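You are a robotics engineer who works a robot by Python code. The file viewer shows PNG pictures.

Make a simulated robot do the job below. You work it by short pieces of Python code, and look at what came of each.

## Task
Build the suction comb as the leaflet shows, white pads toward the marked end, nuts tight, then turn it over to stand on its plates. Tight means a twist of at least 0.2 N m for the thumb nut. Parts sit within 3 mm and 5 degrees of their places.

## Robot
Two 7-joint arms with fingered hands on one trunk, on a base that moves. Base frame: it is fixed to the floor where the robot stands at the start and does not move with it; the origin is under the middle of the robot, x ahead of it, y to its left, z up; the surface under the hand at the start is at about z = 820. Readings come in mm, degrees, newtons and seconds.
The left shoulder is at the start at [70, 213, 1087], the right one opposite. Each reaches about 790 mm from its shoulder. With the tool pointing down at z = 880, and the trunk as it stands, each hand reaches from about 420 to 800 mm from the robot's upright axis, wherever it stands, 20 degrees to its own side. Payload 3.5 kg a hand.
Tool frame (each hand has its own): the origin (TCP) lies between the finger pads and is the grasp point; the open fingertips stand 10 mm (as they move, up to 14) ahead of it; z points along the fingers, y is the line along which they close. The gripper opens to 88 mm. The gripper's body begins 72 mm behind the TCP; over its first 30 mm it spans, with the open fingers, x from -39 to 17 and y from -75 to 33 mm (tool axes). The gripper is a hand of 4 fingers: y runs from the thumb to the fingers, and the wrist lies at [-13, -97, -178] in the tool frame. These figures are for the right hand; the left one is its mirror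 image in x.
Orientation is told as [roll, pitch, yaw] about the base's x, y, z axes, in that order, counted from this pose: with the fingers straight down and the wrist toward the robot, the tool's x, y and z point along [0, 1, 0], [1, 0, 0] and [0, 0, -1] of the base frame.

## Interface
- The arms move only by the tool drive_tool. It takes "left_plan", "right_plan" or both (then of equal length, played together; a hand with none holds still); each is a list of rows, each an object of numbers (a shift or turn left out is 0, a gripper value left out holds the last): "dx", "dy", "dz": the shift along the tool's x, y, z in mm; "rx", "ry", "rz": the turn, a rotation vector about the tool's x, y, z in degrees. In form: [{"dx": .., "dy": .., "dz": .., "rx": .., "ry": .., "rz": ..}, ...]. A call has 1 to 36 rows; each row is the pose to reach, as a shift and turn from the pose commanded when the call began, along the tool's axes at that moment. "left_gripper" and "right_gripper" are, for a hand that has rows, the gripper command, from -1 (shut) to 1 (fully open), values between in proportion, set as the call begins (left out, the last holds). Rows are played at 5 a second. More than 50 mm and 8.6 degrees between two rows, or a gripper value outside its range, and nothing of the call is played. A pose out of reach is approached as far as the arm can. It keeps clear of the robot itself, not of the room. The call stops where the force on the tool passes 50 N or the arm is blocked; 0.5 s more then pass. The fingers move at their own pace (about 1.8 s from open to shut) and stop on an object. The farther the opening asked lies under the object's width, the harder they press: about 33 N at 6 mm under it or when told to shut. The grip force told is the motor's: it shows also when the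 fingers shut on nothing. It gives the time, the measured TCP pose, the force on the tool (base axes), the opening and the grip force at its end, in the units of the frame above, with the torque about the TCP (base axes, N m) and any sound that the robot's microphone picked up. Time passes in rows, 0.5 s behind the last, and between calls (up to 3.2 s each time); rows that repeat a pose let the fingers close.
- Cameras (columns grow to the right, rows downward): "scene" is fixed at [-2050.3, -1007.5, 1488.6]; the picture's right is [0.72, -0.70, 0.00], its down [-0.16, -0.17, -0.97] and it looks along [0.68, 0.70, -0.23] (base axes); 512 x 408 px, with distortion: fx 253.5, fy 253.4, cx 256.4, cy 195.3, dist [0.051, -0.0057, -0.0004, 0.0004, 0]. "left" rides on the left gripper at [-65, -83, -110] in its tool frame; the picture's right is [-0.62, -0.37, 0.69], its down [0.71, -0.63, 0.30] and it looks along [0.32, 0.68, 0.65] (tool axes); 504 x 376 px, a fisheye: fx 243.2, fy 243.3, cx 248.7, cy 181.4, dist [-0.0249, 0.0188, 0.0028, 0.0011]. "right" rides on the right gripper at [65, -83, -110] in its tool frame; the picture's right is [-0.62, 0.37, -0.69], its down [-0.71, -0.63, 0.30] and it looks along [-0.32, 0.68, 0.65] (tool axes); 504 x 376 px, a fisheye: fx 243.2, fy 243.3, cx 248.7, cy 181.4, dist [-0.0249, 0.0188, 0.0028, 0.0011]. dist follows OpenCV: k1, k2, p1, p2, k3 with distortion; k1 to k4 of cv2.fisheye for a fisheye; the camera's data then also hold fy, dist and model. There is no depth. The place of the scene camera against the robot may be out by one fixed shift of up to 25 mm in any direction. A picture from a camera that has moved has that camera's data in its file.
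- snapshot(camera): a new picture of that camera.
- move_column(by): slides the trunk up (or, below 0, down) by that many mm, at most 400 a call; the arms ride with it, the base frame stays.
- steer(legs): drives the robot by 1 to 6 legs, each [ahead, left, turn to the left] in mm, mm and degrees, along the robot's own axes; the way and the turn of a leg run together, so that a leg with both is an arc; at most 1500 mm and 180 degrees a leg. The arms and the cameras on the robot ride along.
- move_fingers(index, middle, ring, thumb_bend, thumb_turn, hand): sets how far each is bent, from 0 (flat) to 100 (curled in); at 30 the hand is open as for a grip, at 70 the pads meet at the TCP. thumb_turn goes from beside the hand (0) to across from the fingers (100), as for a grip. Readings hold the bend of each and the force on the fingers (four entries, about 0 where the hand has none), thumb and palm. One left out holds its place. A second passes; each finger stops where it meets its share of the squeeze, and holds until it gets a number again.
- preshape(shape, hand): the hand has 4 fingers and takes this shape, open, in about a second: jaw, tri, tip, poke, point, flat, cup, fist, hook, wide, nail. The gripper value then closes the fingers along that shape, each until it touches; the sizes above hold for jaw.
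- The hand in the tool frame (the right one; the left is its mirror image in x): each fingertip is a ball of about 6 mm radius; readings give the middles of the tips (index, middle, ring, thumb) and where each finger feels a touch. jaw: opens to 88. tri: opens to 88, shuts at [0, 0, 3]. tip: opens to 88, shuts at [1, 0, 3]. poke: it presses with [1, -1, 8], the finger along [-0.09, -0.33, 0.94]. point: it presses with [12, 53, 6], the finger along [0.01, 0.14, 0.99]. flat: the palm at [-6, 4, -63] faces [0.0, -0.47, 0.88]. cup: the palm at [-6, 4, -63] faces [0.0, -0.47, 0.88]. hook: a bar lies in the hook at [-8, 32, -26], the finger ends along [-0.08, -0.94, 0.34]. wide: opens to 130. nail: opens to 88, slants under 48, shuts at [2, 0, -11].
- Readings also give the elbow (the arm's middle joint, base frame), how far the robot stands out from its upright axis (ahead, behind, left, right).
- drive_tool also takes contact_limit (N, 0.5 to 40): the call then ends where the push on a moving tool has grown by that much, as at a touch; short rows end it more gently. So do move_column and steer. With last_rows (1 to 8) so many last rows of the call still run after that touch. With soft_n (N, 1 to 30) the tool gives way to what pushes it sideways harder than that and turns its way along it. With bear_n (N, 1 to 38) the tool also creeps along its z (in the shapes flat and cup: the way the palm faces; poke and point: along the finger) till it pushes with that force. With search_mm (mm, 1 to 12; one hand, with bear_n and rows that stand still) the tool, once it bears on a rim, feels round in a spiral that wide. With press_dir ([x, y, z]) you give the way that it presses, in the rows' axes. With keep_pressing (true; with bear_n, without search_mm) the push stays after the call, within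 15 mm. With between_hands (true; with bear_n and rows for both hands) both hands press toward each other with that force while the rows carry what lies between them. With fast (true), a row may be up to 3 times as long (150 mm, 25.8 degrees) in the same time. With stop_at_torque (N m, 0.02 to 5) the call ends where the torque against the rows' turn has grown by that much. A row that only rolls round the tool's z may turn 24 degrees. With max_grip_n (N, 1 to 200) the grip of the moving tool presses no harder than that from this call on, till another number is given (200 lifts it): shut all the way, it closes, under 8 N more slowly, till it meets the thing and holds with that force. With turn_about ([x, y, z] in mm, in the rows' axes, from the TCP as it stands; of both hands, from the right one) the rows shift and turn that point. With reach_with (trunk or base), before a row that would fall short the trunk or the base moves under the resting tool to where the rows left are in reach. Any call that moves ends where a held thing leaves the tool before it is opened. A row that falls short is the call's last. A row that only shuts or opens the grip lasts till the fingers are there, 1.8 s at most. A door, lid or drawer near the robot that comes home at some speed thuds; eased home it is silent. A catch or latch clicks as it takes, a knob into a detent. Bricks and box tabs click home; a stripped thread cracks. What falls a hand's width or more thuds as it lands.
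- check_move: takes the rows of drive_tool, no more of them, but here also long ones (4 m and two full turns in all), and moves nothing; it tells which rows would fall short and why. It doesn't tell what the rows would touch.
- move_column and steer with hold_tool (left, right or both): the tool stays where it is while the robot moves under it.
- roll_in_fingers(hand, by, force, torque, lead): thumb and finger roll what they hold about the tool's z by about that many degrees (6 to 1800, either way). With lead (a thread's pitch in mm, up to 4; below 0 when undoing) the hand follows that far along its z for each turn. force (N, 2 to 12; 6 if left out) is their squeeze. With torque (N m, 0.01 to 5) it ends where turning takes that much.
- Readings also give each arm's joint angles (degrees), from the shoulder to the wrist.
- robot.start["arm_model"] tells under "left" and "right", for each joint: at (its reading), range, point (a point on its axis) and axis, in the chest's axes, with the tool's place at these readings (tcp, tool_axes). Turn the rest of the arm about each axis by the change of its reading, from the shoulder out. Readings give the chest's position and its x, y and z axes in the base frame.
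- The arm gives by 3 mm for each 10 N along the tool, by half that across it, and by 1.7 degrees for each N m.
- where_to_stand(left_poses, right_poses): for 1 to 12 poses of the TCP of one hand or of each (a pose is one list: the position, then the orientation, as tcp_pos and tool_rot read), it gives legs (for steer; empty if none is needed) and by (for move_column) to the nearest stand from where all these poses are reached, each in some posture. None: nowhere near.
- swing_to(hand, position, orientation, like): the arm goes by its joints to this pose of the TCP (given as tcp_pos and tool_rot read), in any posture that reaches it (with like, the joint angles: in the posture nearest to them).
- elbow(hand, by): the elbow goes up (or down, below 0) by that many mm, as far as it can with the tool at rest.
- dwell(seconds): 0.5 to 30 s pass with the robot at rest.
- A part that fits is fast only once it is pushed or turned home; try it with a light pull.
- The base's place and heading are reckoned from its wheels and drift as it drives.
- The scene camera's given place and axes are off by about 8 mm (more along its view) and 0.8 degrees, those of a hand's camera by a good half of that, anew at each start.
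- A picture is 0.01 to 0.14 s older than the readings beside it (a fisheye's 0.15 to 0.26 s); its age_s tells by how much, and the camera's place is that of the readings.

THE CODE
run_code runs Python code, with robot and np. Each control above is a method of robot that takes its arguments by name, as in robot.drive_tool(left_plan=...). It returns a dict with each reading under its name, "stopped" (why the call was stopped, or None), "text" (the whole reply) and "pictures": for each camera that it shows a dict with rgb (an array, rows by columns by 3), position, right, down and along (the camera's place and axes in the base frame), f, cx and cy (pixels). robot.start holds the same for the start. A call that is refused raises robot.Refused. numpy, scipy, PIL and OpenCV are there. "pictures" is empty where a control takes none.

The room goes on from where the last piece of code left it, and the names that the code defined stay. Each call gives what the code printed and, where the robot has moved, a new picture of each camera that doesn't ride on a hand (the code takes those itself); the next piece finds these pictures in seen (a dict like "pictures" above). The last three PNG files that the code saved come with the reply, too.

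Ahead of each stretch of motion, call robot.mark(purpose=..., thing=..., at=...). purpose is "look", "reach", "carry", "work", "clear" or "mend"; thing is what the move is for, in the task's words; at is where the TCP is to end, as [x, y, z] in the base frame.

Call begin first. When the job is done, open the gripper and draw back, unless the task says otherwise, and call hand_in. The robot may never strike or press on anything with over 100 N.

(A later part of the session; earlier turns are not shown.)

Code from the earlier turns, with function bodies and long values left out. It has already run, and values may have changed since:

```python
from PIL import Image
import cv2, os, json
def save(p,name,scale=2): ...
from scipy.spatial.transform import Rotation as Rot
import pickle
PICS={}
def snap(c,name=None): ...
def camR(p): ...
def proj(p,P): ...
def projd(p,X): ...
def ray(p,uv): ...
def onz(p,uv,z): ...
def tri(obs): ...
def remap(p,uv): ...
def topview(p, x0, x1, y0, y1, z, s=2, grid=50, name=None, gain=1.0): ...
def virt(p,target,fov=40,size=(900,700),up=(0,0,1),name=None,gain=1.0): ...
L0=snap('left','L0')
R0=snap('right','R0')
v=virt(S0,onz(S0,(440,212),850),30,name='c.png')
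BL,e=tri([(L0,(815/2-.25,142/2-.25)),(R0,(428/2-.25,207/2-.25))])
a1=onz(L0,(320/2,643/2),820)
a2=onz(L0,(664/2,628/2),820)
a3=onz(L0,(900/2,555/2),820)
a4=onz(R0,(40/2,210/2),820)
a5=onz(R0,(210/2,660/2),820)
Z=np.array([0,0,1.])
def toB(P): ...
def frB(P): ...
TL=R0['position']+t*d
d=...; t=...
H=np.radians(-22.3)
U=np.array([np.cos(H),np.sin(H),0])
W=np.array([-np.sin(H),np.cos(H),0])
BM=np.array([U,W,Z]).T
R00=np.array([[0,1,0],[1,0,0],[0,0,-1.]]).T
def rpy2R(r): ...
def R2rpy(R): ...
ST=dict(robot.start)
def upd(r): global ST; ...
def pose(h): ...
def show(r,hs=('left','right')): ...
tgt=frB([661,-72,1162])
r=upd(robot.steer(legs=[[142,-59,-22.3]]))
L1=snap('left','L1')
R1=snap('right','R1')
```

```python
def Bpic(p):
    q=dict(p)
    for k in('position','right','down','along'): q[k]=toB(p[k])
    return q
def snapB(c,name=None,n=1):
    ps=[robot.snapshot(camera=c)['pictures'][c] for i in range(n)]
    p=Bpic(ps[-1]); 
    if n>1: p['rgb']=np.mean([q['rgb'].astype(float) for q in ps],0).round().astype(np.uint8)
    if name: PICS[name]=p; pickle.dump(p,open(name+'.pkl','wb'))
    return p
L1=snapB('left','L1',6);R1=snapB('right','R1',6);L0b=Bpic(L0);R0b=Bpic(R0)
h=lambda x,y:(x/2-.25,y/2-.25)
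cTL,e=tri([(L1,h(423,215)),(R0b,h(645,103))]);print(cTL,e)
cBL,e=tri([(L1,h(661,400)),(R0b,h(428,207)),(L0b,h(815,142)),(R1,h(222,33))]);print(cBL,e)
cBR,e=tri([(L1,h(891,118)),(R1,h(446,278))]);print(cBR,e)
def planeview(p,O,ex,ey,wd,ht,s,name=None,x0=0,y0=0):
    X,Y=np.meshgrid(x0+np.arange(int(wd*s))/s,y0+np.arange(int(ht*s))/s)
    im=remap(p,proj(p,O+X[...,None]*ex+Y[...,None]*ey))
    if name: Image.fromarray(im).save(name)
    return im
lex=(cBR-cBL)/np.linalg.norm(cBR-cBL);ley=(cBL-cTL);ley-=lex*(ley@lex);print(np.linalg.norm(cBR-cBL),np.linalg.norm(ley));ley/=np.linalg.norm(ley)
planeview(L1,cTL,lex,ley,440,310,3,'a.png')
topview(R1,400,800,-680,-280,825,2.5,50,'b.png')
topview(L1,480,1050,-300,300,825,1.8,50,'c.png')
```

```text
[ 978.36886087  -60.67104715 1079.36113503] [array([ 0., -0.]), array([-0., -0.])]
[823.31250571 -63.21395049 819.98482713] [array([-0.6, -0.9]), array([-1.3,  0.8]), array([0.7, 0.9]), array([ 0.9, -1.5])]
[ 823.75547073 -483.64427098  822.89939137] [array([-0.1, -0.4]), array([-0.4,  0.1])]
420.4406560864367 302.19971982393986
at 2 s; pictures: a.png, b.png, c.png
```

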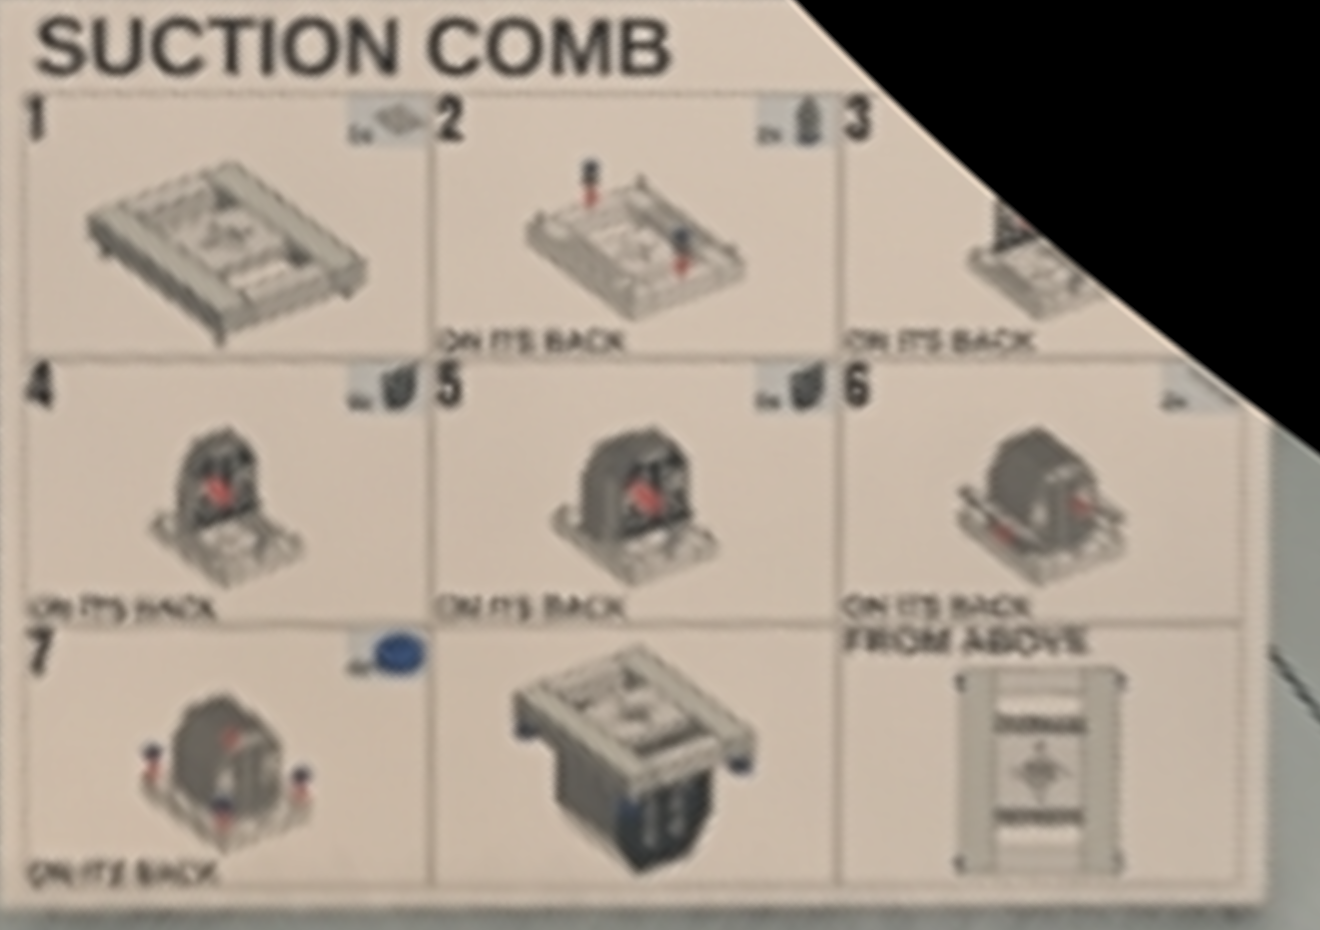

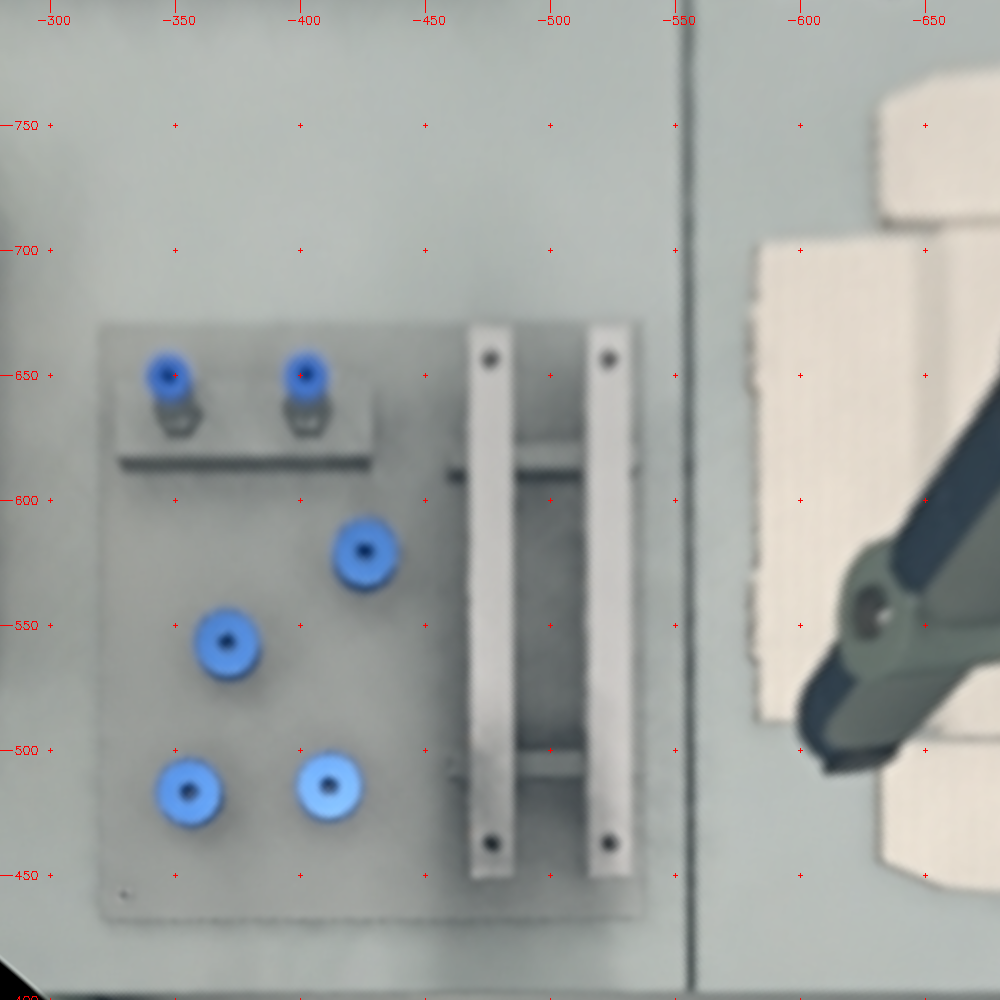

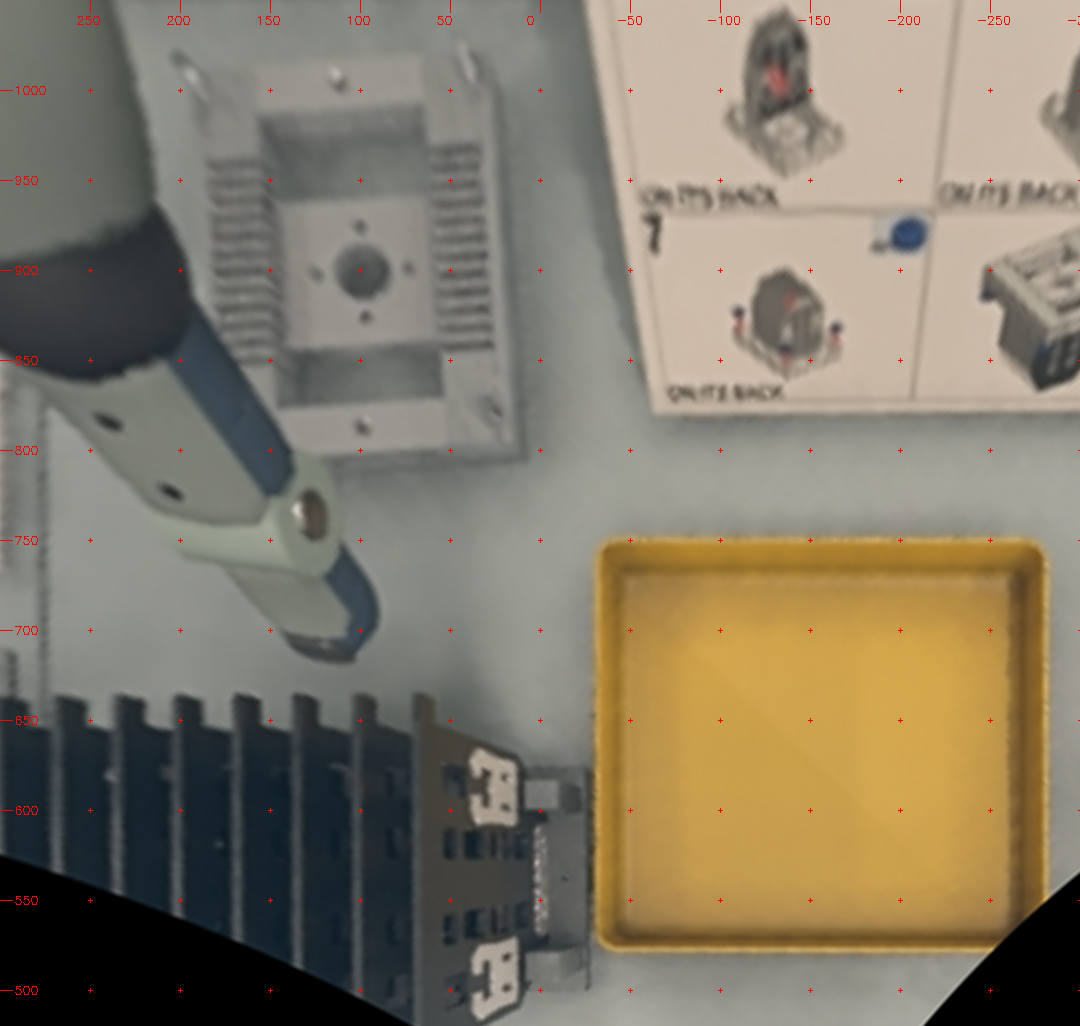

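```python
from scipy.optimize import least_squares
AM=robot.start['arm_model']
def fk_chest(h,q,pts=False):
    m=AM[h];R=np.eye(3);t=np.zeros(3);out=[]
    for i in range(7):
        a=np.array(m['axis'][i]);a=a/np.linalg.norm(a);p=np.array(m['point'][i])
        out.append(R@p+t)
        Ri=Rot.from_rotvec(a*np.radians(q[i]-m['at'][i])).as_matrix()
        t=t+R@(p-Ri@p);R=R@Ri
    T=np.array(m['tool_axes']).T
    if pts: return R@np.array(m['tcp'])+t,R@T,np.array(out)
    return R@np.array(m['tcp'])+t,R@T
def chestB():
    return toB(ST['chest position']),BM.T@np.array(ST['chest axes']).T
def fkB(h,q,ch=None):
    c,Rc=ch or chestB();P,R,pts=fk_chest(h,q,True);return c+Rc@P,Rc@R,c+pts@Rc.T
def ikB(h,P,R,q0=None,ch=None,wreg=0.02,marg=3):
    c,Rc=ch or chestB();Pc=Rc.T@(np.array(P)-c);Rt=Rc.T@R
    rg=np.array(AM[h]['range']);q0=np.array(ST[h+'_joint angles'] if q0 is None else q0,float)
    q0=np.clip(q0,rg[:,0]+marg+.01,rg[:,1]-marg-.01)
    def f(q):
        p,r=fk_chest(h,q);return np.r_[p-Pc,Rot.from_matrix(r@Rt.T).as_rotvec()*300,wreg*(q-q0)]
    s=least_squares(f,q0,bounds=(rg[:,0]+marg,rg[:,1]-marg),max_nfev=60)
    return s.x,np.linalg.norm(s.fun[:6])
def poseB(h):
    P,R=pose(h);return toB(P),BM.T@R
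for hh in('left','right'):
    P,R,_=fkB(hh,ST[hh+'_joint angles']);print(P.round(1),poseB(hh)[0].round(1),R2rpy(R).round(1))
CAM={}
for hh,p in(('left',L1),('right',R1)):
    P,R=poseB(hh);CAM[hh]=(R.T@(p['position']-P),R.T@camR(p));print(CAM[hh])
def camat(h,P,R):
    p=dict(L1 if h=='left' else R1);c,Rc=CAM[h];M=R@Rc
    p.update(position=np.array(P)+R@c,right=M[:,0],down=M[:,1],along=M[:,2]);return p
from scipy.spatial.transform import Slerp
def path(h,wps,step=40,astep=7,ease=True,start=None,nmin=1):
    """wps: list of (P,R) in the bench frame; gives poses along a rounded path"""
    P0,R0_=start or poseB(h)
    Ps=[P0]+[np.array(w[0],float) for w in wps];Rs=[R0_]+[w[1] for w in wps]
    c=[0]
    for i in range(1,len(Ps)):
        c.append(c[-1]+max(np.linalg.norm(Ps[i]-Ps[i-1])/step,np.degrees(Rot.from_matrix(Rs[i]@Rs[i-1].T).magnitude())/astep,1e-3))
    c=np.array(c);L=c[-1]
    if ease and L>2:
        n=int(np.ceil(L+1.5));n=max(n,nmin);wv=np.ones(n);wv[0]=.55;wv[-1]=.3;wv[-2]=.7
    else:
        n=max(nmin,int(np.ceil(L)));wv=np.ones(n)
    s=np.minimum(np.cumsum(wv)/wv.sum()*L,L)
    sl=Slerp(c,Rot.from_matrix(np.array(Rs)));Pa=np.array(Ps)
    return [(np.array([np.interp(x,c,Pa[:,k]) for k in range(3)]),sl(x).as_matrix()) for x in s]
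def rows(h,poses,start=None):
    P0,R0_=start or poseB(h);out=[]
    for P,R in poses:
        d=R0_.T@(P-P0);rv=np.degrees(Rot.from_matrix(R0_.T@R).as_rotvec())
        out.append(dict(zip(('dx','dy','dz','rx','ry','rz'),[round(float(x),3) for x in np.r_[d,rv]])))
    return out
def mark(purpose,thing,PB): robot.mark(purpose=purpose,thing=thing,at=[round(float(x),1) for x in frB(PB)])
def mv(h,wps,grip=None,step=40,astep=7,hold=0,ease=True,nmin=1,quiet=False,**kw):
    ps=path(h,wps,step,astep,ease,nmin=nmin);ps+= [ps[-1]]*hold
    a={h+'_plan':rows(h,ps)}
    if grip is not None:a[h+'_gripper']=float(grip)
    r=upd(robot.drive_tool(**a,**kw))
    if not quiet: show(r,(h,)); extra(r)
    return r
KNOWN=set(robot.start.keys())
def extra(r):
    for ln in r['text'].split('\n'):
        if ln.split(':')[0] not in KNOWN and not ln.startswith('at '): print('   >',ln)
def chk(h,wps,step=40,astep=7):
    r=robot.check_move(**{h+'_plan':rows(h,path(h,wps,step,astep))});print(r['text'])
ln=np.cross(ley,lex);ln*=np.sign(ln[2]);print(ln)
HP=np.array([[x,y,z] for x in(-20,39) for y in(-57,62) for z in(-109,9)],float)
def lookpose(h,camP,rpy):
    R=rpy2R(rpy);P=np.array(camP)-R@CAM[h][0];return P,R
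pan=lambda cx,cy:cTL+lex*cx+ley*cy
for nm,cx,cy,rpy in(('A',300,120,(0,-15,-25)),('B',150,200,(0,-15,-25))):
    P,R=lookpose('left',pan(cx,cy)+ln*215,rpy)
    p=camat('left',P,R)
    print(nm,P.round(),'clear',((HP@R.T+P-cTL)@ln).min().round(),'lowest',(HP@R.T+P)[:,2].min().round(),ikB('left',P,R))
    print(np.array([[proj(p,pan(x,y)).round() for x in(75,210,345)] for y in(75,165,250)]).reshape(3,6))
```

```text
[ 652.9  -74.7 1162.9] [ 655.4  -77.8 1160.7] [ 0.  -0.  -0.5]
[ 488.3 -472.3 1085.5] [ 491.3 -475.4 1083.3] [ 0.  -0.1 -0.4]
(array([ -64.8212489 ,  -81.50171035, -110.37122315]), array([[-0.6188042 ,  0.715493  ,  0.32427013],
       [-0.36945435, -0.62937196,  0.6836625 ],
       [ 0.69324226,  0.30325022,  0.65380002]]))
(array([  65.00358706,  -81.06912189, -110.84539298]), array([[-0.61986233, -0.71419928, -0.32510013],
       [ 0.3680733 , -0.63051493,  0.6833542 ],
       [-0.69303156,  0.30392485,  0.65371014]]))
[-0.85833157  0.00265256  0.51308857]
A [ 857. -347. 1003.] clear 5.0 lowest 980.0 (array([ 89.15181271, -20.        , 112.62019647,  36.61304916,
        34.36100945,  33.52398668, -91.09684278]), np.float64(119.25695851094574))
[[126. 349. 168. 260. 237. 134.]
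 [194. 388. 252. 306. 323. 180.]
 [259. 414. 325. 337. 392. 221.]]
B [ 816. -198.  934.] clear 5.0 lowest 910.0 (array([ 97.23760383, -20.        ,  82.78149796,  28.32820907,
        44.00184855,  10.28529179, -66.15104051]), np.float64(0.6237605534397412))
[[112. 204. 176.  88. 241.   2.]
 [184. 253. 254. 125. 311.  29.]
 [264. 296. 335. 169. 378.  65.]]
at 2 s; pictures: none, as the robot has not moved
```

```python
maskL=np.zeros((376,504),np.uint8)
poly=np.array([(0,360),(105,395),(130,370),(240,320),(290,285),(345,280),(490,330),(495,355),(470,390),(440,410),(450,450),(490,495),(580,545),(620,575),(610,615),(540,610),(420,565),(305,520),(280,580),(225,645),(195,752),(0,752)])/2
cv2.fillPoly(maskL,[poly.astype(np.int32)],1)
yy,xx=np.mgrid[:376,:504];maskL[np.hypot(xx-250,yy-183)>255]=1
maskL[[0,-1],:]=1;maskL[:,[0,-1]]=1
from scipy.ndimage import distance_transform_edt as edt, map_coordinates
sdfL=edt(maskL==0)-edt(maskL==1)
def freeness(h,uv):
    uv=np.array(uv,float).reshape(-1,2).copy()
    if h=='right': uv[:,0]=503-uv[:,0]
    c=np.clip(uv,[0,0],[503,375]);return map_coordinates(sdfL,[c[:,1],c[:,0]],order=1)-np.linalg.norm(uv-c,axis=1)
from scipy.optimize import minimize
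HPL=np.array([[-20,62,9],[39,62,9],[-8,-57,9],[8,-57,9],[-20,62,-60],[39,62,-60],[-65,-83,-110],[-85,-83,-110]],float)
rgL=np.array(AM['left']['range'])
def best_look(T,q0):
    def cost(q):
        P,R,pts=fkB('left',q);p=camat('left',P,R)
        fr=freeness('left',proj(p,T));hp=HPL@R.T+P
        d=T-p['position'];dist=np.linalg.norm(d,axis=1);cs=-(d@ln)/dist
        c=np.mean(dist/np.sqrt(np.clip(cs,.05,1)))+.3*np.sum(np.clip(8-fr,0,None)**2)+2*np.clip(35-((hp-cTL)@ln).min(),0,None)**2+2*np.clip(915-hp[:,2].min(),0,None)**2+0.002*np.sum((q-q0)**2)
        return c
    s=minimize(cost,q0,bounds=list(zip(rgL[:,0]+6,rgL[:,1]-6)),method='L-BFGS-B')
    P,R,pts=fkB('left',s.x);p=camat('left',P,R)
    print(s.fun.round(),s.x.round(),P.round(),R2rpy(R).round(),np.linalg.norm(T-p['position'],axis=1).round(),freeness('left',proj(p,T)).round(),((HPL@R.T+P-cTL)@ln).min().round(),pts[3].round())
    return s.x,P,R
q0=np.array(ST['left_joint angles'])
TA=np.array([pan(x,y) for x,y in((170,45),(400,35),(400,190),(170,190),(260,35))])
TB=np.array([pan(x,y) for x,y in((40,130),(260,130),(260,290),(40,290))])
qa,Pa,Ra=best_look(TA,q0);qb,Pb,Rb=best_look(TB,qa)
```

```text
330.0 [102. -17.  77.  41.  46.   9.  11.] [ 794. -232.  957.] [-45.   8.  21.] [237. 337. 333. 235. 259.] [16. 12. 66.  8. 14.] 35.0 [ 487.   68. 1135.]
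300.0 [104. -16.  69.  53.  44.  20.   5.] [ 782. -225.  935.] [-34.  -9.  13.] [279. 256. 275. 297.] [ 8. 79. 80.  8.] 35.0 [ 488.   74. 1142.]
at 2 s; pictures: none, as the robot has not moved
```

```python
def crop(p,x0,y0,x1,y1,s,name=None,gain=1.0,ticks=10):
    X,Y=np.meshgrid(x0+np.arange(int((x1-x0)*s))/s,y0+np.arange(int((y1-y0)*s))/s)
    im=remap(p,np.stack([X,Y],-1))
    if gain!=1: im=np.clip(255*(im/255.)**(1/gain),0,255).astype(np.uint8)
    im=np.ascontiguousarray(im)
    if ticks:
        for x in range(int(np.ceil(x0/ticks))*ticks,int(x1),ticks):
            c=int(round((x-x0)*s));cv2.line(im,(c,0),(c,8),(255,0,0),1);cv2.putText(im,str(x),(c-12,20),0,0.38,(255,0,0),1)
        for y in range(int(np.ceil(y0/ticks))*ticks,int(y1),ticks):
            c=int(round((y-y0)*s));cv2.line(im,(0,c),(8,c),(255,0,0),1);cv2.putText(im,str(y),(10,c+4),0,0.38,(255,0,0),1)
    if name: Image.fromarray(im).save(name)
    return im
crop(L1,280,270,430,376,8,'a.png',1.6)
crop(R0b,50,0,200,120,8,'b.png',1.6)
crop(L0b,270,90,490,280,5,'c.png',1.8)
```

```text
at 2 s; pictures: a.png, b.png, c.png
```

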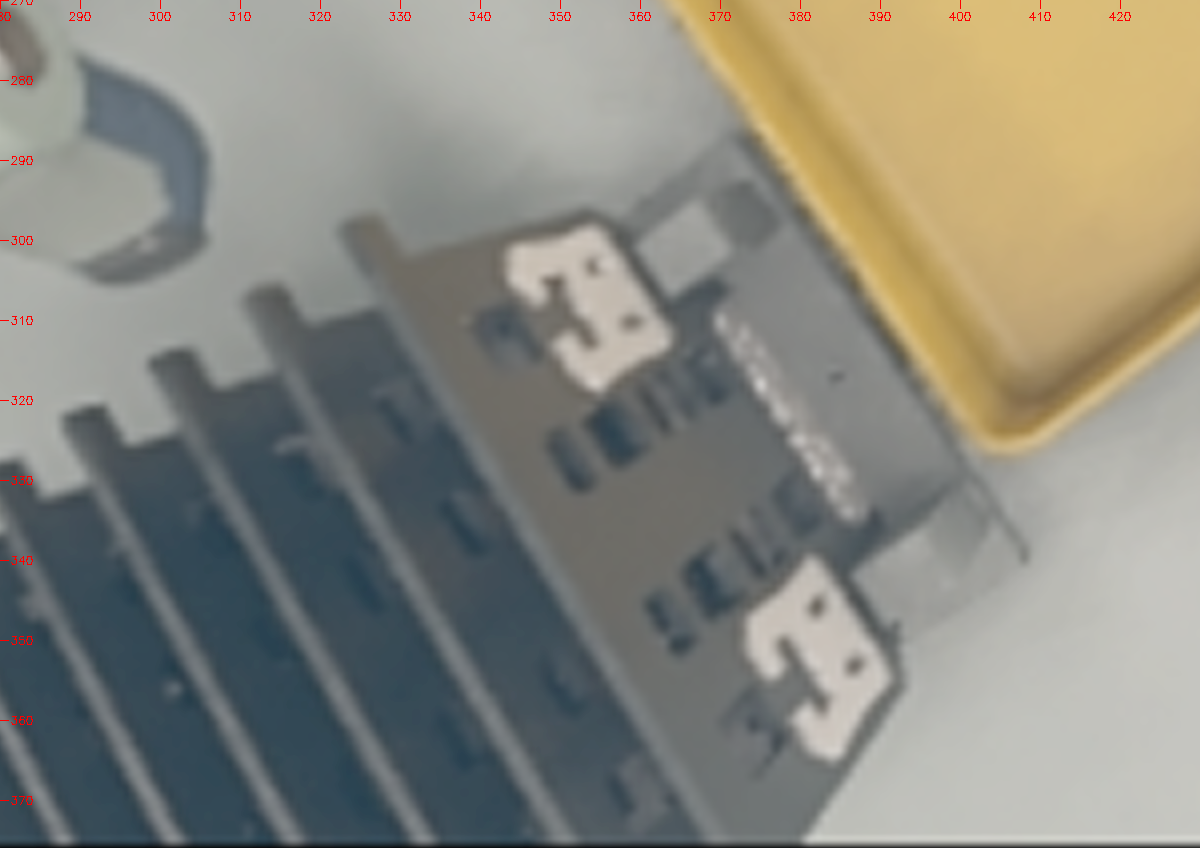

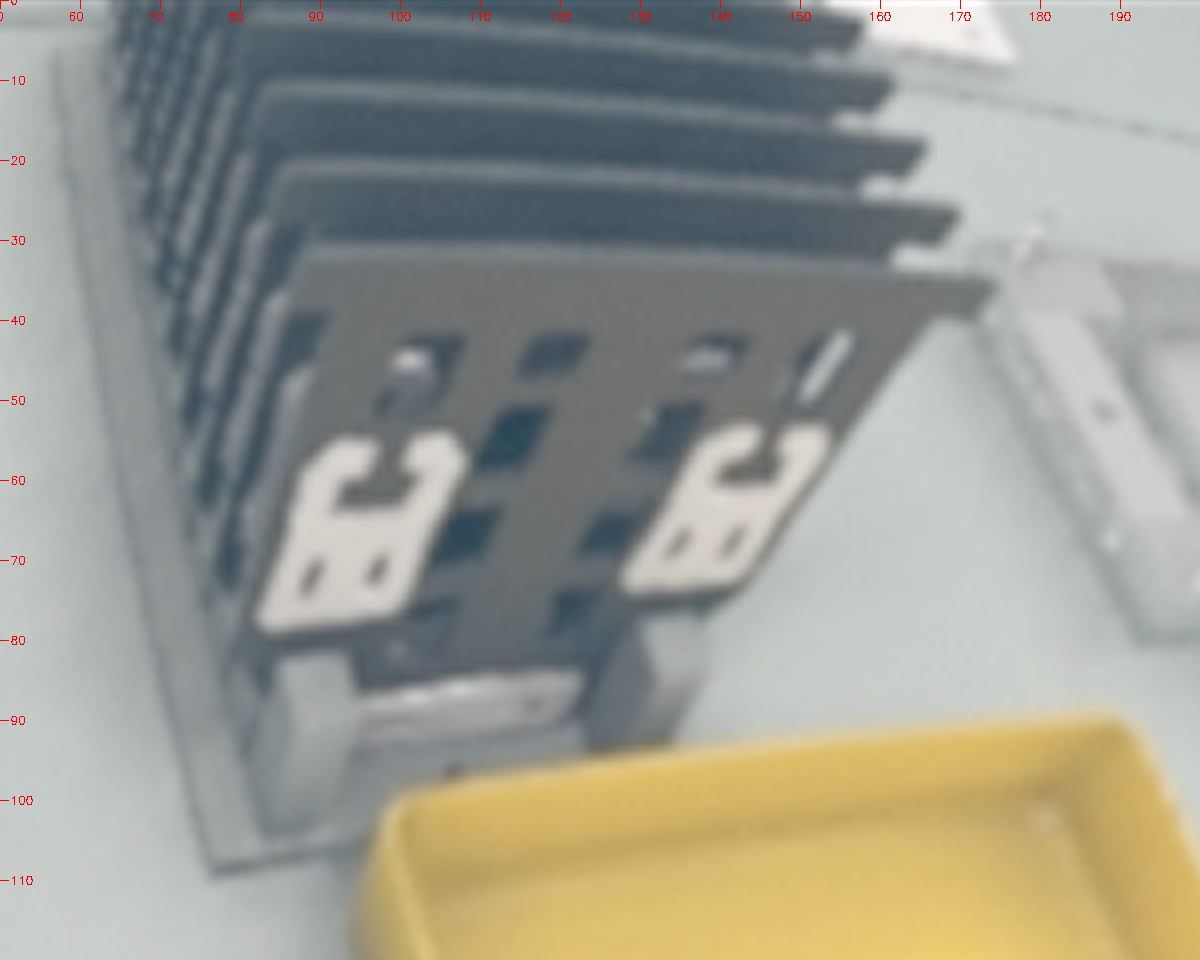

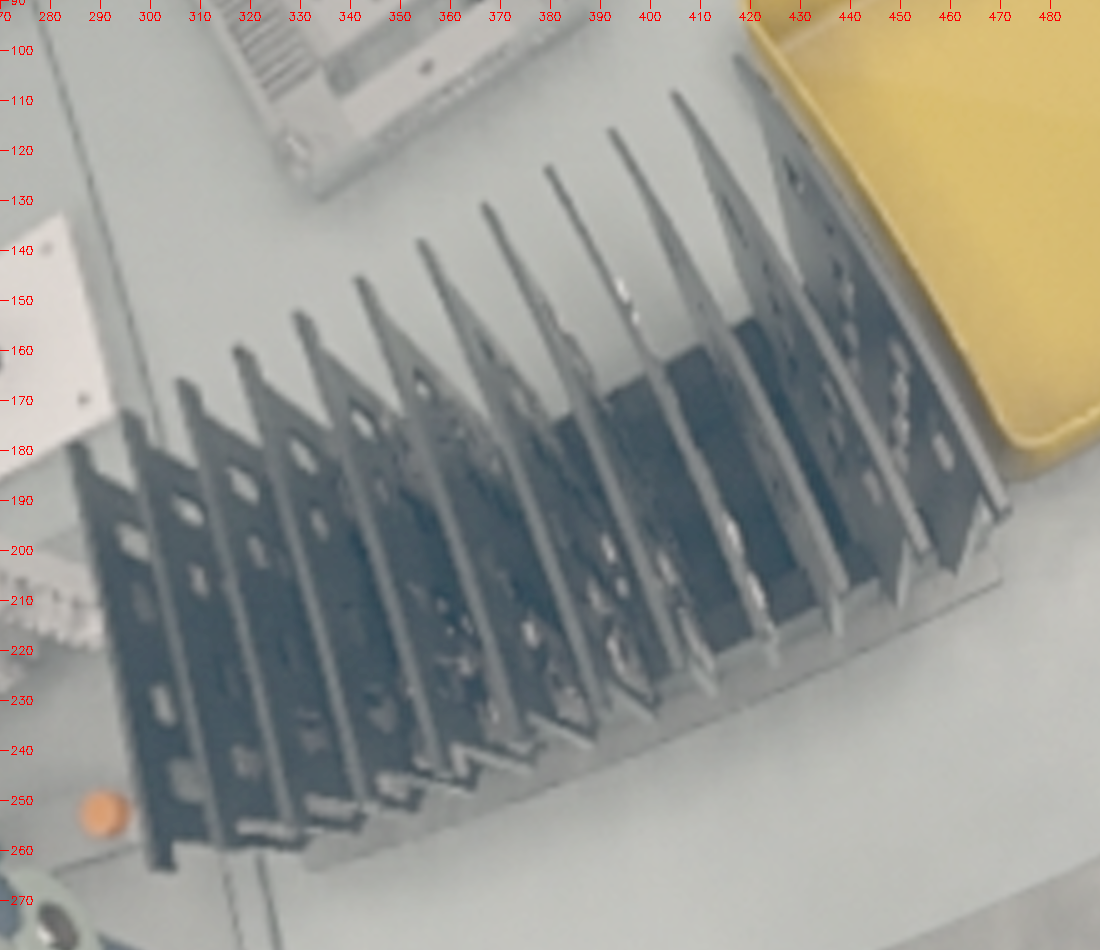

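```python
far0=[(417.5,101),(405,108),(392.3,115.5),(379.7,123),(367,130.5),(354.3,138),(342,145.5),(329.5,152.5),(317.5,159),(306,165.5),(295,172),(284,178.5)]
farL1=[(323,298.5),(311,307),(299,315),(288.5,322.5)]
farR0=[(174.5,35),(170,25.5),(166,17.5),(161.5,9.5)]
for i in range(4): print(tri([(L0b,far0[i]),(L1,farL1[i]),(R0b,farR0[i])]))
near0=[(471,193),(455.5,201),(439,208.5)]
print(tri([(L0b,(470.5,193)),(R0b,(88,31))]))
print(tri([(L0b,(455,201)),(R0b,(85.5,21))]))
print(np.array([onz(L0b,x,945) for x in far0]).round(1))
print(tri([(L1,(408.5,340)),(R0b,(76.5,109)),(L0b,(470,206))]))
print(tri([(L1,(354.2,303)),(R0b,(141.5,68))]),tri([(L1,(386.7,353)),(R0b,(89,72))]))
```

```text
(array([634.21681468,  -3.2887957 , 975.65209521]), [array([0.5, 1.2]), array([ 0.1, -0.8]), array([ 0.6, -0.6])])
(array([633.84582706,  18.46441792, 976.37823968]), [array([0.5, 1.3]), array([-0. , -0.4]), array([ 0.9, -0.4])])
(array([634.15931509,  40.58137363, 975.78491584]), [array([0.4, 1.3]), array([ 0.4, -0.7]), array([ 0.8, -0.7])])
(array([633.27389036,  62.37327765, 975.66893232]), [array([0.5, 1.6]), array([ 0.2, -0.6]), array([ 1.1, -0.6])])
(array([492.59972081,  -3.63180949, 974.84230386]), [array([0.2, 1.1]), array([ 0.9, -0.1])])
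(array([492.70535398,  17.70336283, 974.02775694]), [array([0.2, 1.2]), array([ 1., -0.])])
[[656.9 -10.3 945. ]
 [657.4  13.6 945. ]
 [657.2  38.  945. ]
 [656.8  62.1 945. ]
 [656.4  86.3 945. ]
 [656.  110.7 945. ]
 [655.1 134.7 945. ]
 [655.2 159.2 945. ]
 [655.5 183.3 945. ]
 [655.4 207.3 945. ]
 [654.6 231.2 945. ]
 [653.8 256.1 945. ]]
(array([501.68374267, -26.48738505, 822.93250882]), [array([-0.1, -0.9]), array([ 0.1, -0.7]), array([0.6, 1. ])])
(array([612.41799306,  -5.22041438, 891.19584904]), [array([ 0.2, -0.4]), array([-0.2, -0.3])]) (array([513.33535032,  -6.81977655, 893.66875941]), [array([ 0.2, -0.5]), array([-0.3, -0.4])])
at 2 s; pictures: none, as the robot has not moved
```

```python
def sideview(p,w,u0,u1,z0,z1,s,name=None,gain=1.5,grid=10):
    # seen from -w: right = +u, up = z
    im=planeview(p,np.array([u0,w,z1]),np.array([1.,0,0]),np.array([0,0,-1.]),u1-u0,z1-z0,s)
    im=np.ascontiguousarray(np.clip(255*(im/255.)**(1/gain),0,255).astype(np.uint8))
    for u in range(int(np.ceil(u0/grid))*grid,int(u1),grid):
        c=int((u-u0)*s);cv2.line(im,(c,0),(c,8),(255,0,0),1);cv2.putText(im,str(u),(c-12,20),0,0.38,(255,0,0),1)
    for z in range(int(np.ceil(z0/grid))*grid,int(z1),grid):
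        c=int((z1-z)*s);cv2.line(im,(0,c),(8,c),(255,0,0),1);cv2.putText(im,str(z),(10,c+4),0,0.38,(255,0,0),1)
    if name: Image.fromarray(im).save(name)
    return im
Image.fromarray(np.hstack([sideview(R0b,-5,470,650,810,990,4),sideview(L1,-5,470,650,810,990,4)])).save('a.png')
Image.fromarray(np.hstack([topview(L0b,770,1020,0,200,842,3.5,50),topview(L1,770,1020,0,200,842,3.5,50)])).save('b.png')
print(np.array([onz(L0b,x,975.5) for x in far0]).round(1))
```

```text
[[636.4  -3.8 975.5]
 [636.8  17.9 975.5]
 [636.6  40.  975.5]
 [636.2  61.9 975.5]
 [635.9  83.9 975.5]
 [635.5 106.  975.5]
 [634.7 127.8 975.5]
 [634.7 150.  975.5]
 [635.1 171.8 975.5]
 [634.9 193.5 975.5]
 [634.2 215.2 975.5]
 [633.5 237.8 975.5]]
at 2 s; pictures: a.png, b.png
```

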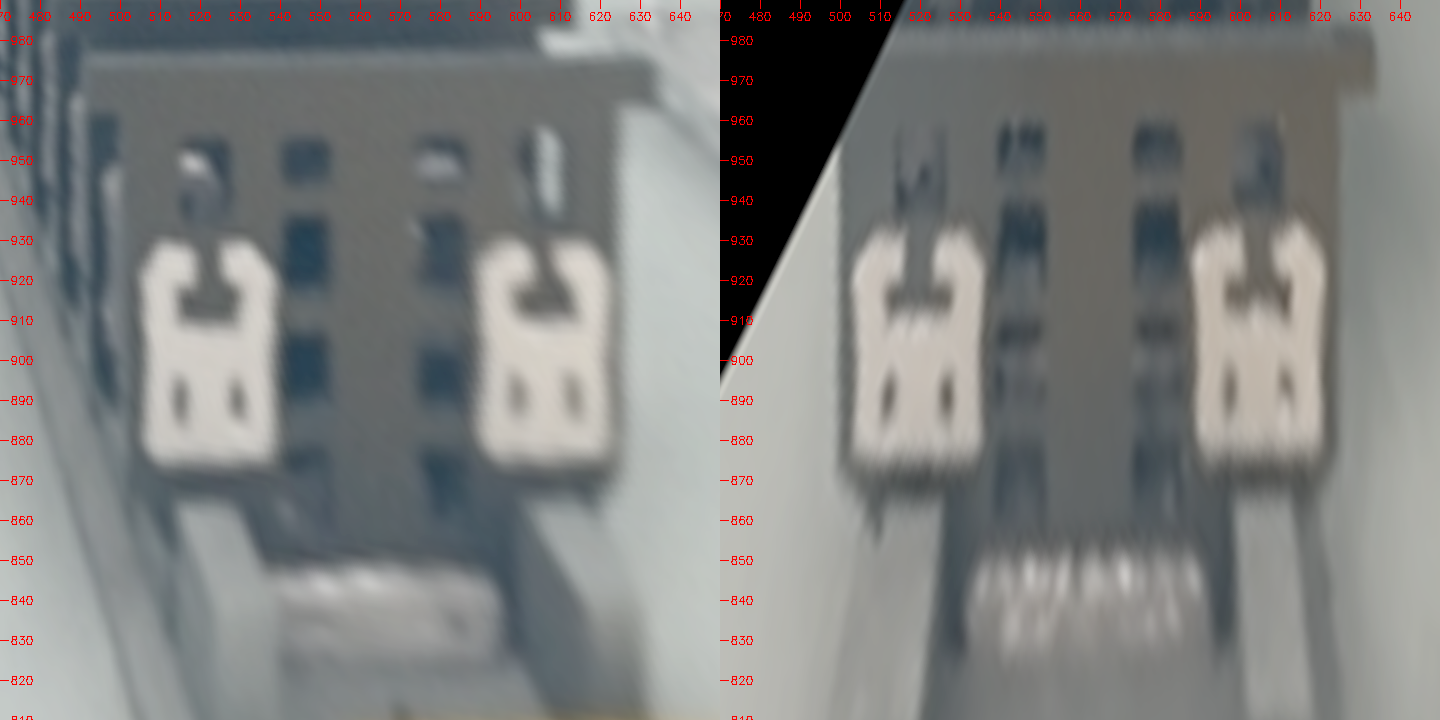

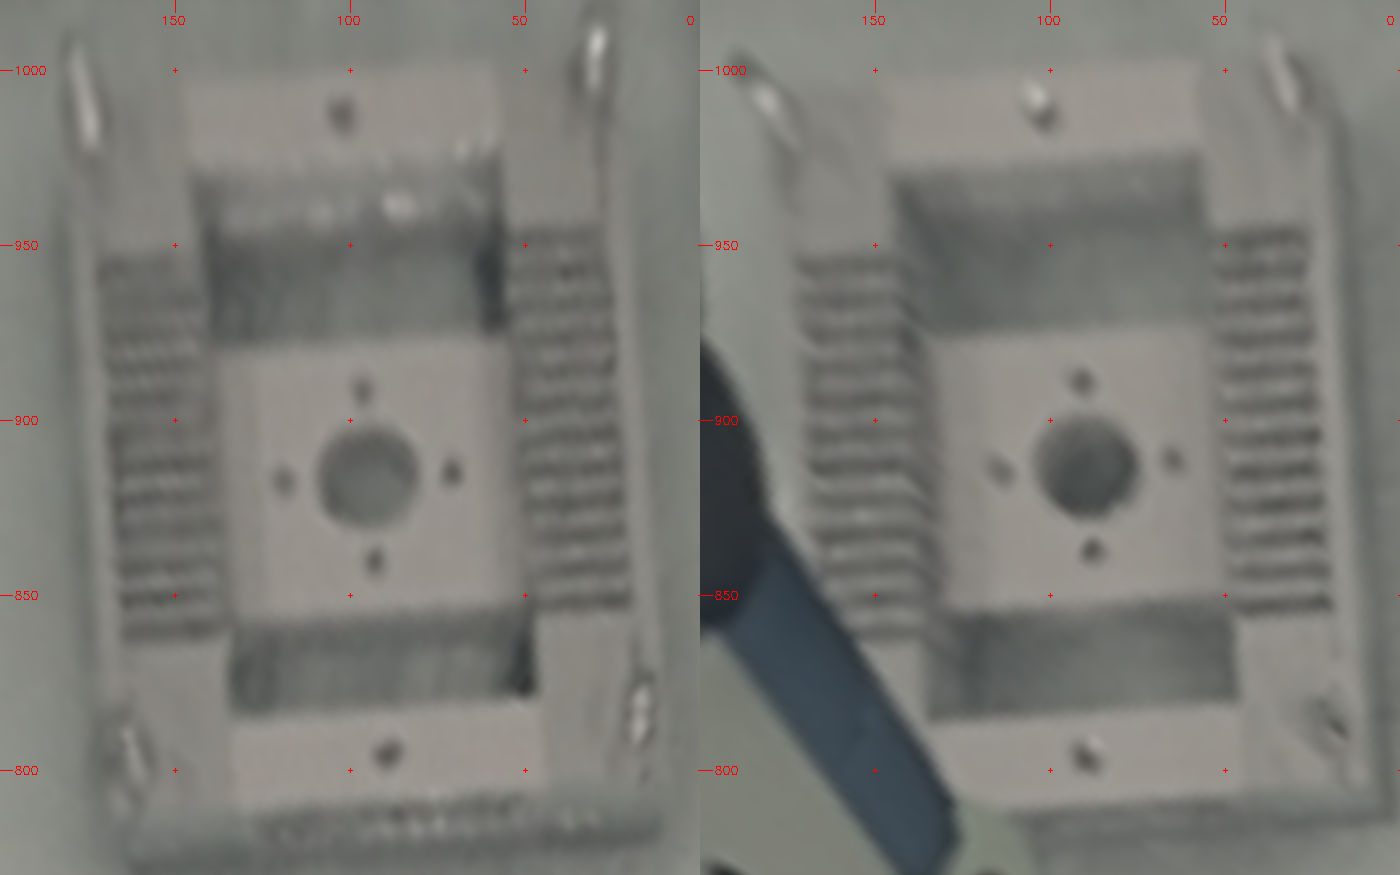

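```python
import time
def stack(c,n=12,name=None):
    ps=[robot.snapshot(camera=c)['pictures'][c] for i in range(n)]
    p=Bpic(ps[-1]);A=np.array([q['rgb'].astype(np.float32) for q in ps]);p['f32']=A.mean(0);p['rgb']=p['f32'].round().astype(np.uint8);p['sd']=float(A.std(0).mean())
    p['tcp']=poseB(c) if c!='scene' else None
    if name: PICS[name]=p; pickle.dump(p,open(name+'.pkl','wb'))
    return p
def sharp(p,sig,k=0.004):
    a=p.get('f32',p['rgb']).astype(np.float32);a=np.pad(a,((16,16),(16,16),(0,0)),'reflect')
    fy=np.fft.fftfreq(a.shape[0])[:,None];fx=np.fft.fftfreq(a.shape[1])[None,:]
    G=np.exp(-2*np.pi**2*sig**2*(fx**2+fy**2));F=G*(1+k)/(G*G+k)
    o=np.real(np.fft.ifft2(np.fft.fft2(a,axes=(0,1))*F[...,None],axes=(0,1)))[16:-16,16:-16]
    q=dict(p);q['rgb']=np.clip(o,0,255).round().astype(np.uint8);return q
t=time.time();R1s=stack('right',12);print(time.time()-t,R1s['sd'],ST['time_s'])
L1s=stack('left',12);print(L1s['sd'])
Image.fromarray(np.vstack([planeview(sharp(R1s,s),cTL,lex,ley,300,130,3,x0=130,y0=110) for s in(.01,.8,1.1)])).save('a.png')
Image.fromarray(np.vstack([planeview(sharp(L1s,s),cTL,lex,ley,300,130,3,x0=130,y0=110) for s in(.01,.5,.7)])).save('b.png')
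```

```text
5.371861696243286 3.8160030841827393 2.2
7.518946170806885
at 2 s; pictures: a.png, b.png
```

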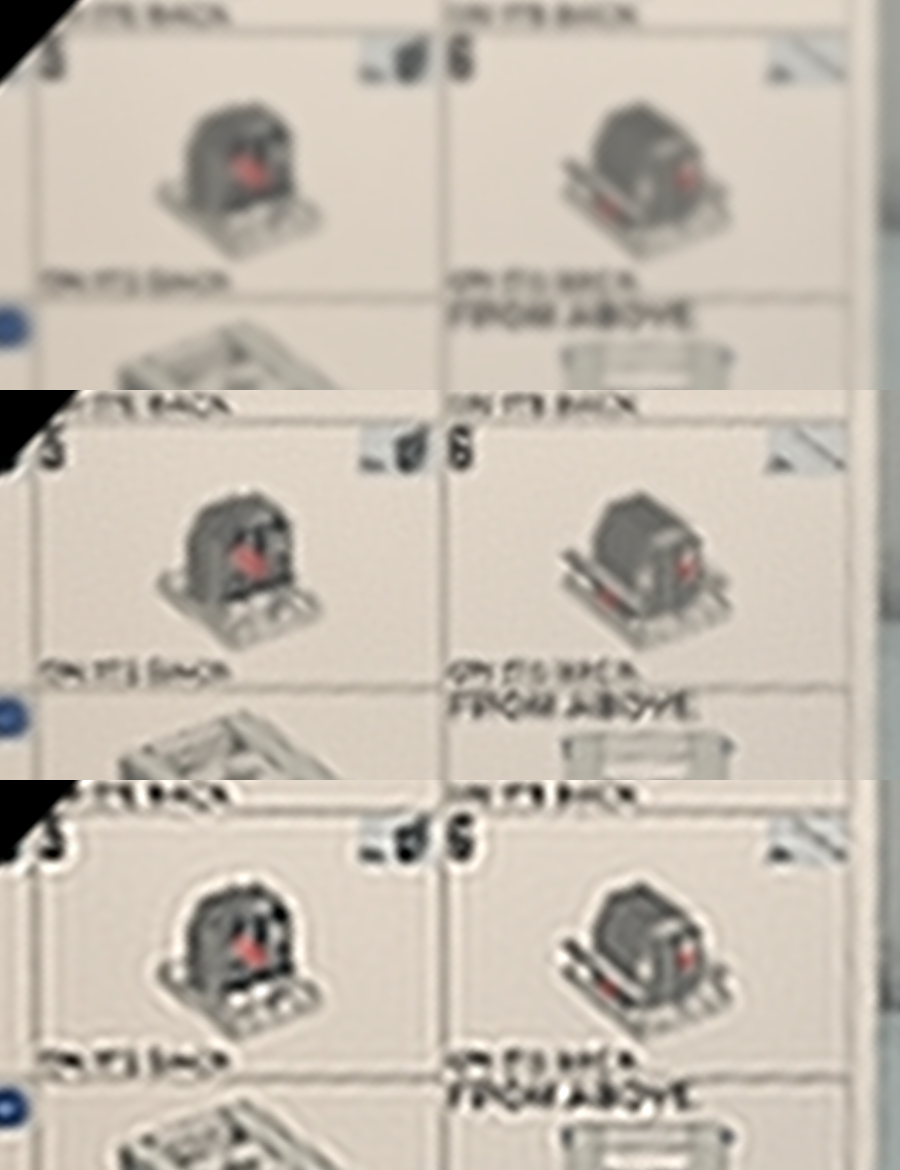

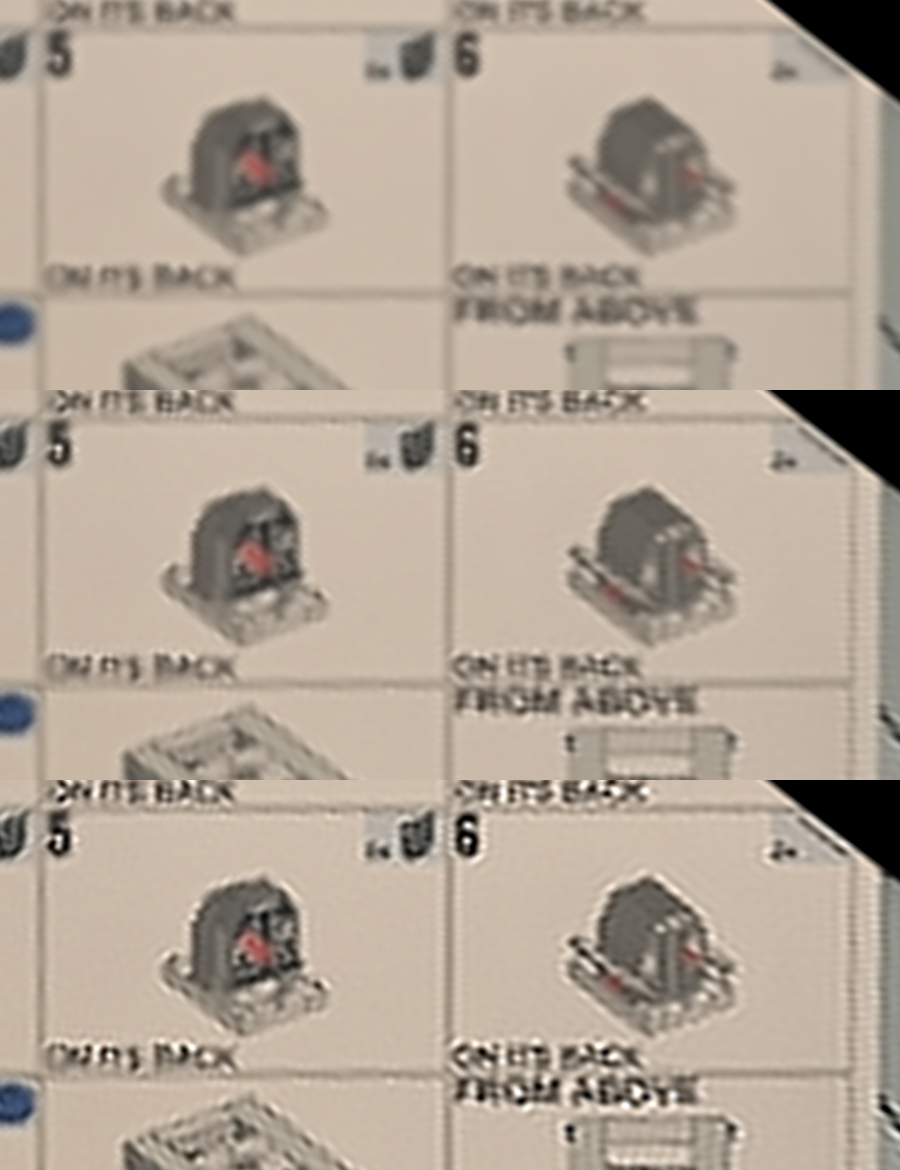

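```python
def hpts(h):
    a=HPL.copy()
    if h=='right': a[:,0]*=-1
    return a
def best_look(h,T,q0,nrm,zmin=905,leafclear=35,wq=0.002,extra_cost=None):
    rg=np.array(AM[h]['range']);HPh=hpts(h)
    def cost(q):
        P,R,pts=fkB(h,q);p=camat(h,P,R)
        fr=freeness(h,proj(p,T));hp=HPh@R.T+P
        d=T-p['position'];dist=np.linalg.norm(d,axis=1);cs=-(d@nrm)/dist
        inl=(hp[:,1]<-30)
        cl=((hp-cTL)@ln)+np.clip(hp[:,1]+30,0,None)*3
        c=np.mean(dist/np.sqrt(np.clip(cs,.05,1)))+.3*np.sum(np.clip(8-fr,0,None)**2)+2*np.clip(leafclear-cl.min(),0,None)**2+2*np.clip(zmin-hp[:,2].min(),0,None)**2+wq*np.sum((q-q0)**2)
        if extra_cost: c+=extra_cost(P,R,pts,hp)
        return c
    s=minimize(cost,np.clip(q0,rg[:,0]+6,rg[:,1]-6),bounds=list(zip(rg[:,0]+6,rg[:,1]-6)),method='L-BFGS-B')
    P,R,pts=fkB(h,s.x);p=camat(h,P,R)
    print(round(s.fun),'q',s.x.round(),'P',P.round(),R2rpy(R).round(),'cam',p['position'].round(),np.linalg.norm(T-p['position'],axis=1).round(),freeness(h,proj(p,T)).round(),((HPh@R.T+P-cTL)@ln).min().round(),'elb',pts[3].round())
    return s.x,P,R
q0=np.array(ST['right_joint angles'])
TA=np.array([pan(x,y) for x,y in((175,50),(380,40),(380,195),(175,195),(275,35))])
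TB=np.array([pan(x,y) for x,y in((30,60),(250,60),(250,290),(45,285))])
TC=np.array([pan(x,y) for x,y in((170,215),(380,215),(380,290),(170,290))])
qa,Pa,Ra=best_look('right',TA,q0,ln);qb,Pb,Rb=best_look('right',TB,qa,ln);qc,Pc,Rc_=best_look('right',TC,qa,ln)
TF=np.array([(785,10,830),(780,170,830),(1000,25,845),(995,185,845)],float)
qf,Pf,Rf=best_look('left',TF,np.array(ST['left_joint angles']),np.array([-.5,0,.866]),zmin=930,extra_cost=lambda P,R,pts,hp:2*np.sum(np.clip(1020-hp[:,2],0,None)**2*(hp[:,0]<670)))
```

```text
373 q [133.   4. -47.  67. -47. -36. -26.] P [ 721. -460. 1018.] [-20.  20.  26.] cam [ 634. -393. 1123.] [365. 336. 325. 358. 339.] [ 6.  6.  6.  6. 75.] 119.0 elb [ 442. -285. 1273.]
307 q [134. -17. -28.  77. -21.  -1. -30.] P [ 854. -270. 1032.] [-42.  -4.  37.] cam [ 713. -223. 1065.] [272. 253. 275. 283.] [36.  7. 37.  7.] 35.0 elb [ 440. -171. 1267.]
239 q [113.  15. -31.  72. -63.  44. -57.] P [ 845. -376.  955.] [-44. -41.  50.] cam [ 697. -360.  927.] [217. 193. 183. 208.] [67. 28.  8.  8.] 35.0 elb [ 483. -336. 1174.]
300 q [118.  -4.  33.  52.  63. -19.  -2.] P [809. 146. 940.] [ 6. -1. 35.] cam [ 784.   37. 1042.] [214. 251. 293. 325.] [ 7. 22. 31. 85.] 16.0 elb [ 489.  144. 1202.]
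at 2 s; pictures: none, as the robot has not moved
```

```python
rng=np.random.default_rng(0)
TA=np.array([pan(x,y) for x,y in((180,50),(275,35),(375,45),(350,100),(210,105))])
for s in range(4):
    qa,Pa,Ra=best_look('right',TA,qc+rng.normal(0,12,7),ln,wq=0.001)
print()
TB=np.array([pan(x,y) for x,y in((45,140),(240,140),(250,290),(45,285))])
for s in range(4):
    qb,Pb,Rb=best_look('right',TB,qc+rng.normal(0,12,7),ln,wq=0.001)
```

```text
184 q [114.  10. -29.  49. -38.  46. -50.] P [ 939. -373. 1111.] [-80. -36.  68.] cam [ 813. -363. 1027.] [186. 152. 161. 128. 148.] [ 22. 115.  57.   8.   7.] 35.0 elb [ 488. -311. 1181.]
183 q [117.  14. -19.  50. -37.  37. -52.] P [ 940. -366. 1111.] [-71. -41.  62.] cam [ 808. -346. 1039.] [179. 154. 173. 143. 147.] [ 38. 119.  41.   8.   8.] 35.0 elb [ 480. -324. 1192.]
182 q [115.   7. -29.  53. -32.  49. -45.] P [ 938. -369. 1110.] [-79. -39.  65.] cam [ 813. -350. 1025.] [178. 150. 167. 132. 141.] [ 23. 115.  51.   8.   8.] 35.0 elb [ 489. -296. 1188.]
182 q [116.  12. -18.  55. -34.  47. -59.] P [ 937. -366. 1108.] [-81. -40.  65.] cam [ 816. -343. 1019.] [172. 149. 170. 133. 133.] [ 22. 114.  49.   8.   8.] 35.0 elb [ 484. -314. 1190.]

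256 q [127.  -3. -19.  93. -33.  46. -45.] P [ 840. -267.  965.] [-42. -34.  43.] cam [ 691. -239.  952.] [253. 225. 198. 226.] [53.  7. 28.  7.] 35.0 elb [ 468. -241. 1242.]
250 q [129. -14. -21.  96. -20.  48. -40.] P [ 841. -249.  978.] [-55. -26.  49.] cam [ 694. -224.  953.] [243. 227. 202. 216.] [62.  8.  8.  8.] 35.0 elb [ 458. -183. 1246.]
327 q [ -60.  141. -141.   90.   -6.   16.  -88.] P [ 841. -224.  979.] [-31. -31.  47.] cam [ 690. -219.  989.] [246. 234. 230. 238.] [81.  7.  8. 42.] 36.0 elb [ 434. -416. 1187.]
252 q [130.  -8. -16.  95. -22.  47. -48.] P [ 842. -252.  977.] [-54. -26.  49.] cam [ 694. -227.  953.] [245. 226. 201. 218.] [62.  8.  8.  8.] 35.0 elb [ 459. -210. 1252.]
at 2 s; pictures: none, as the robot has not moved
```

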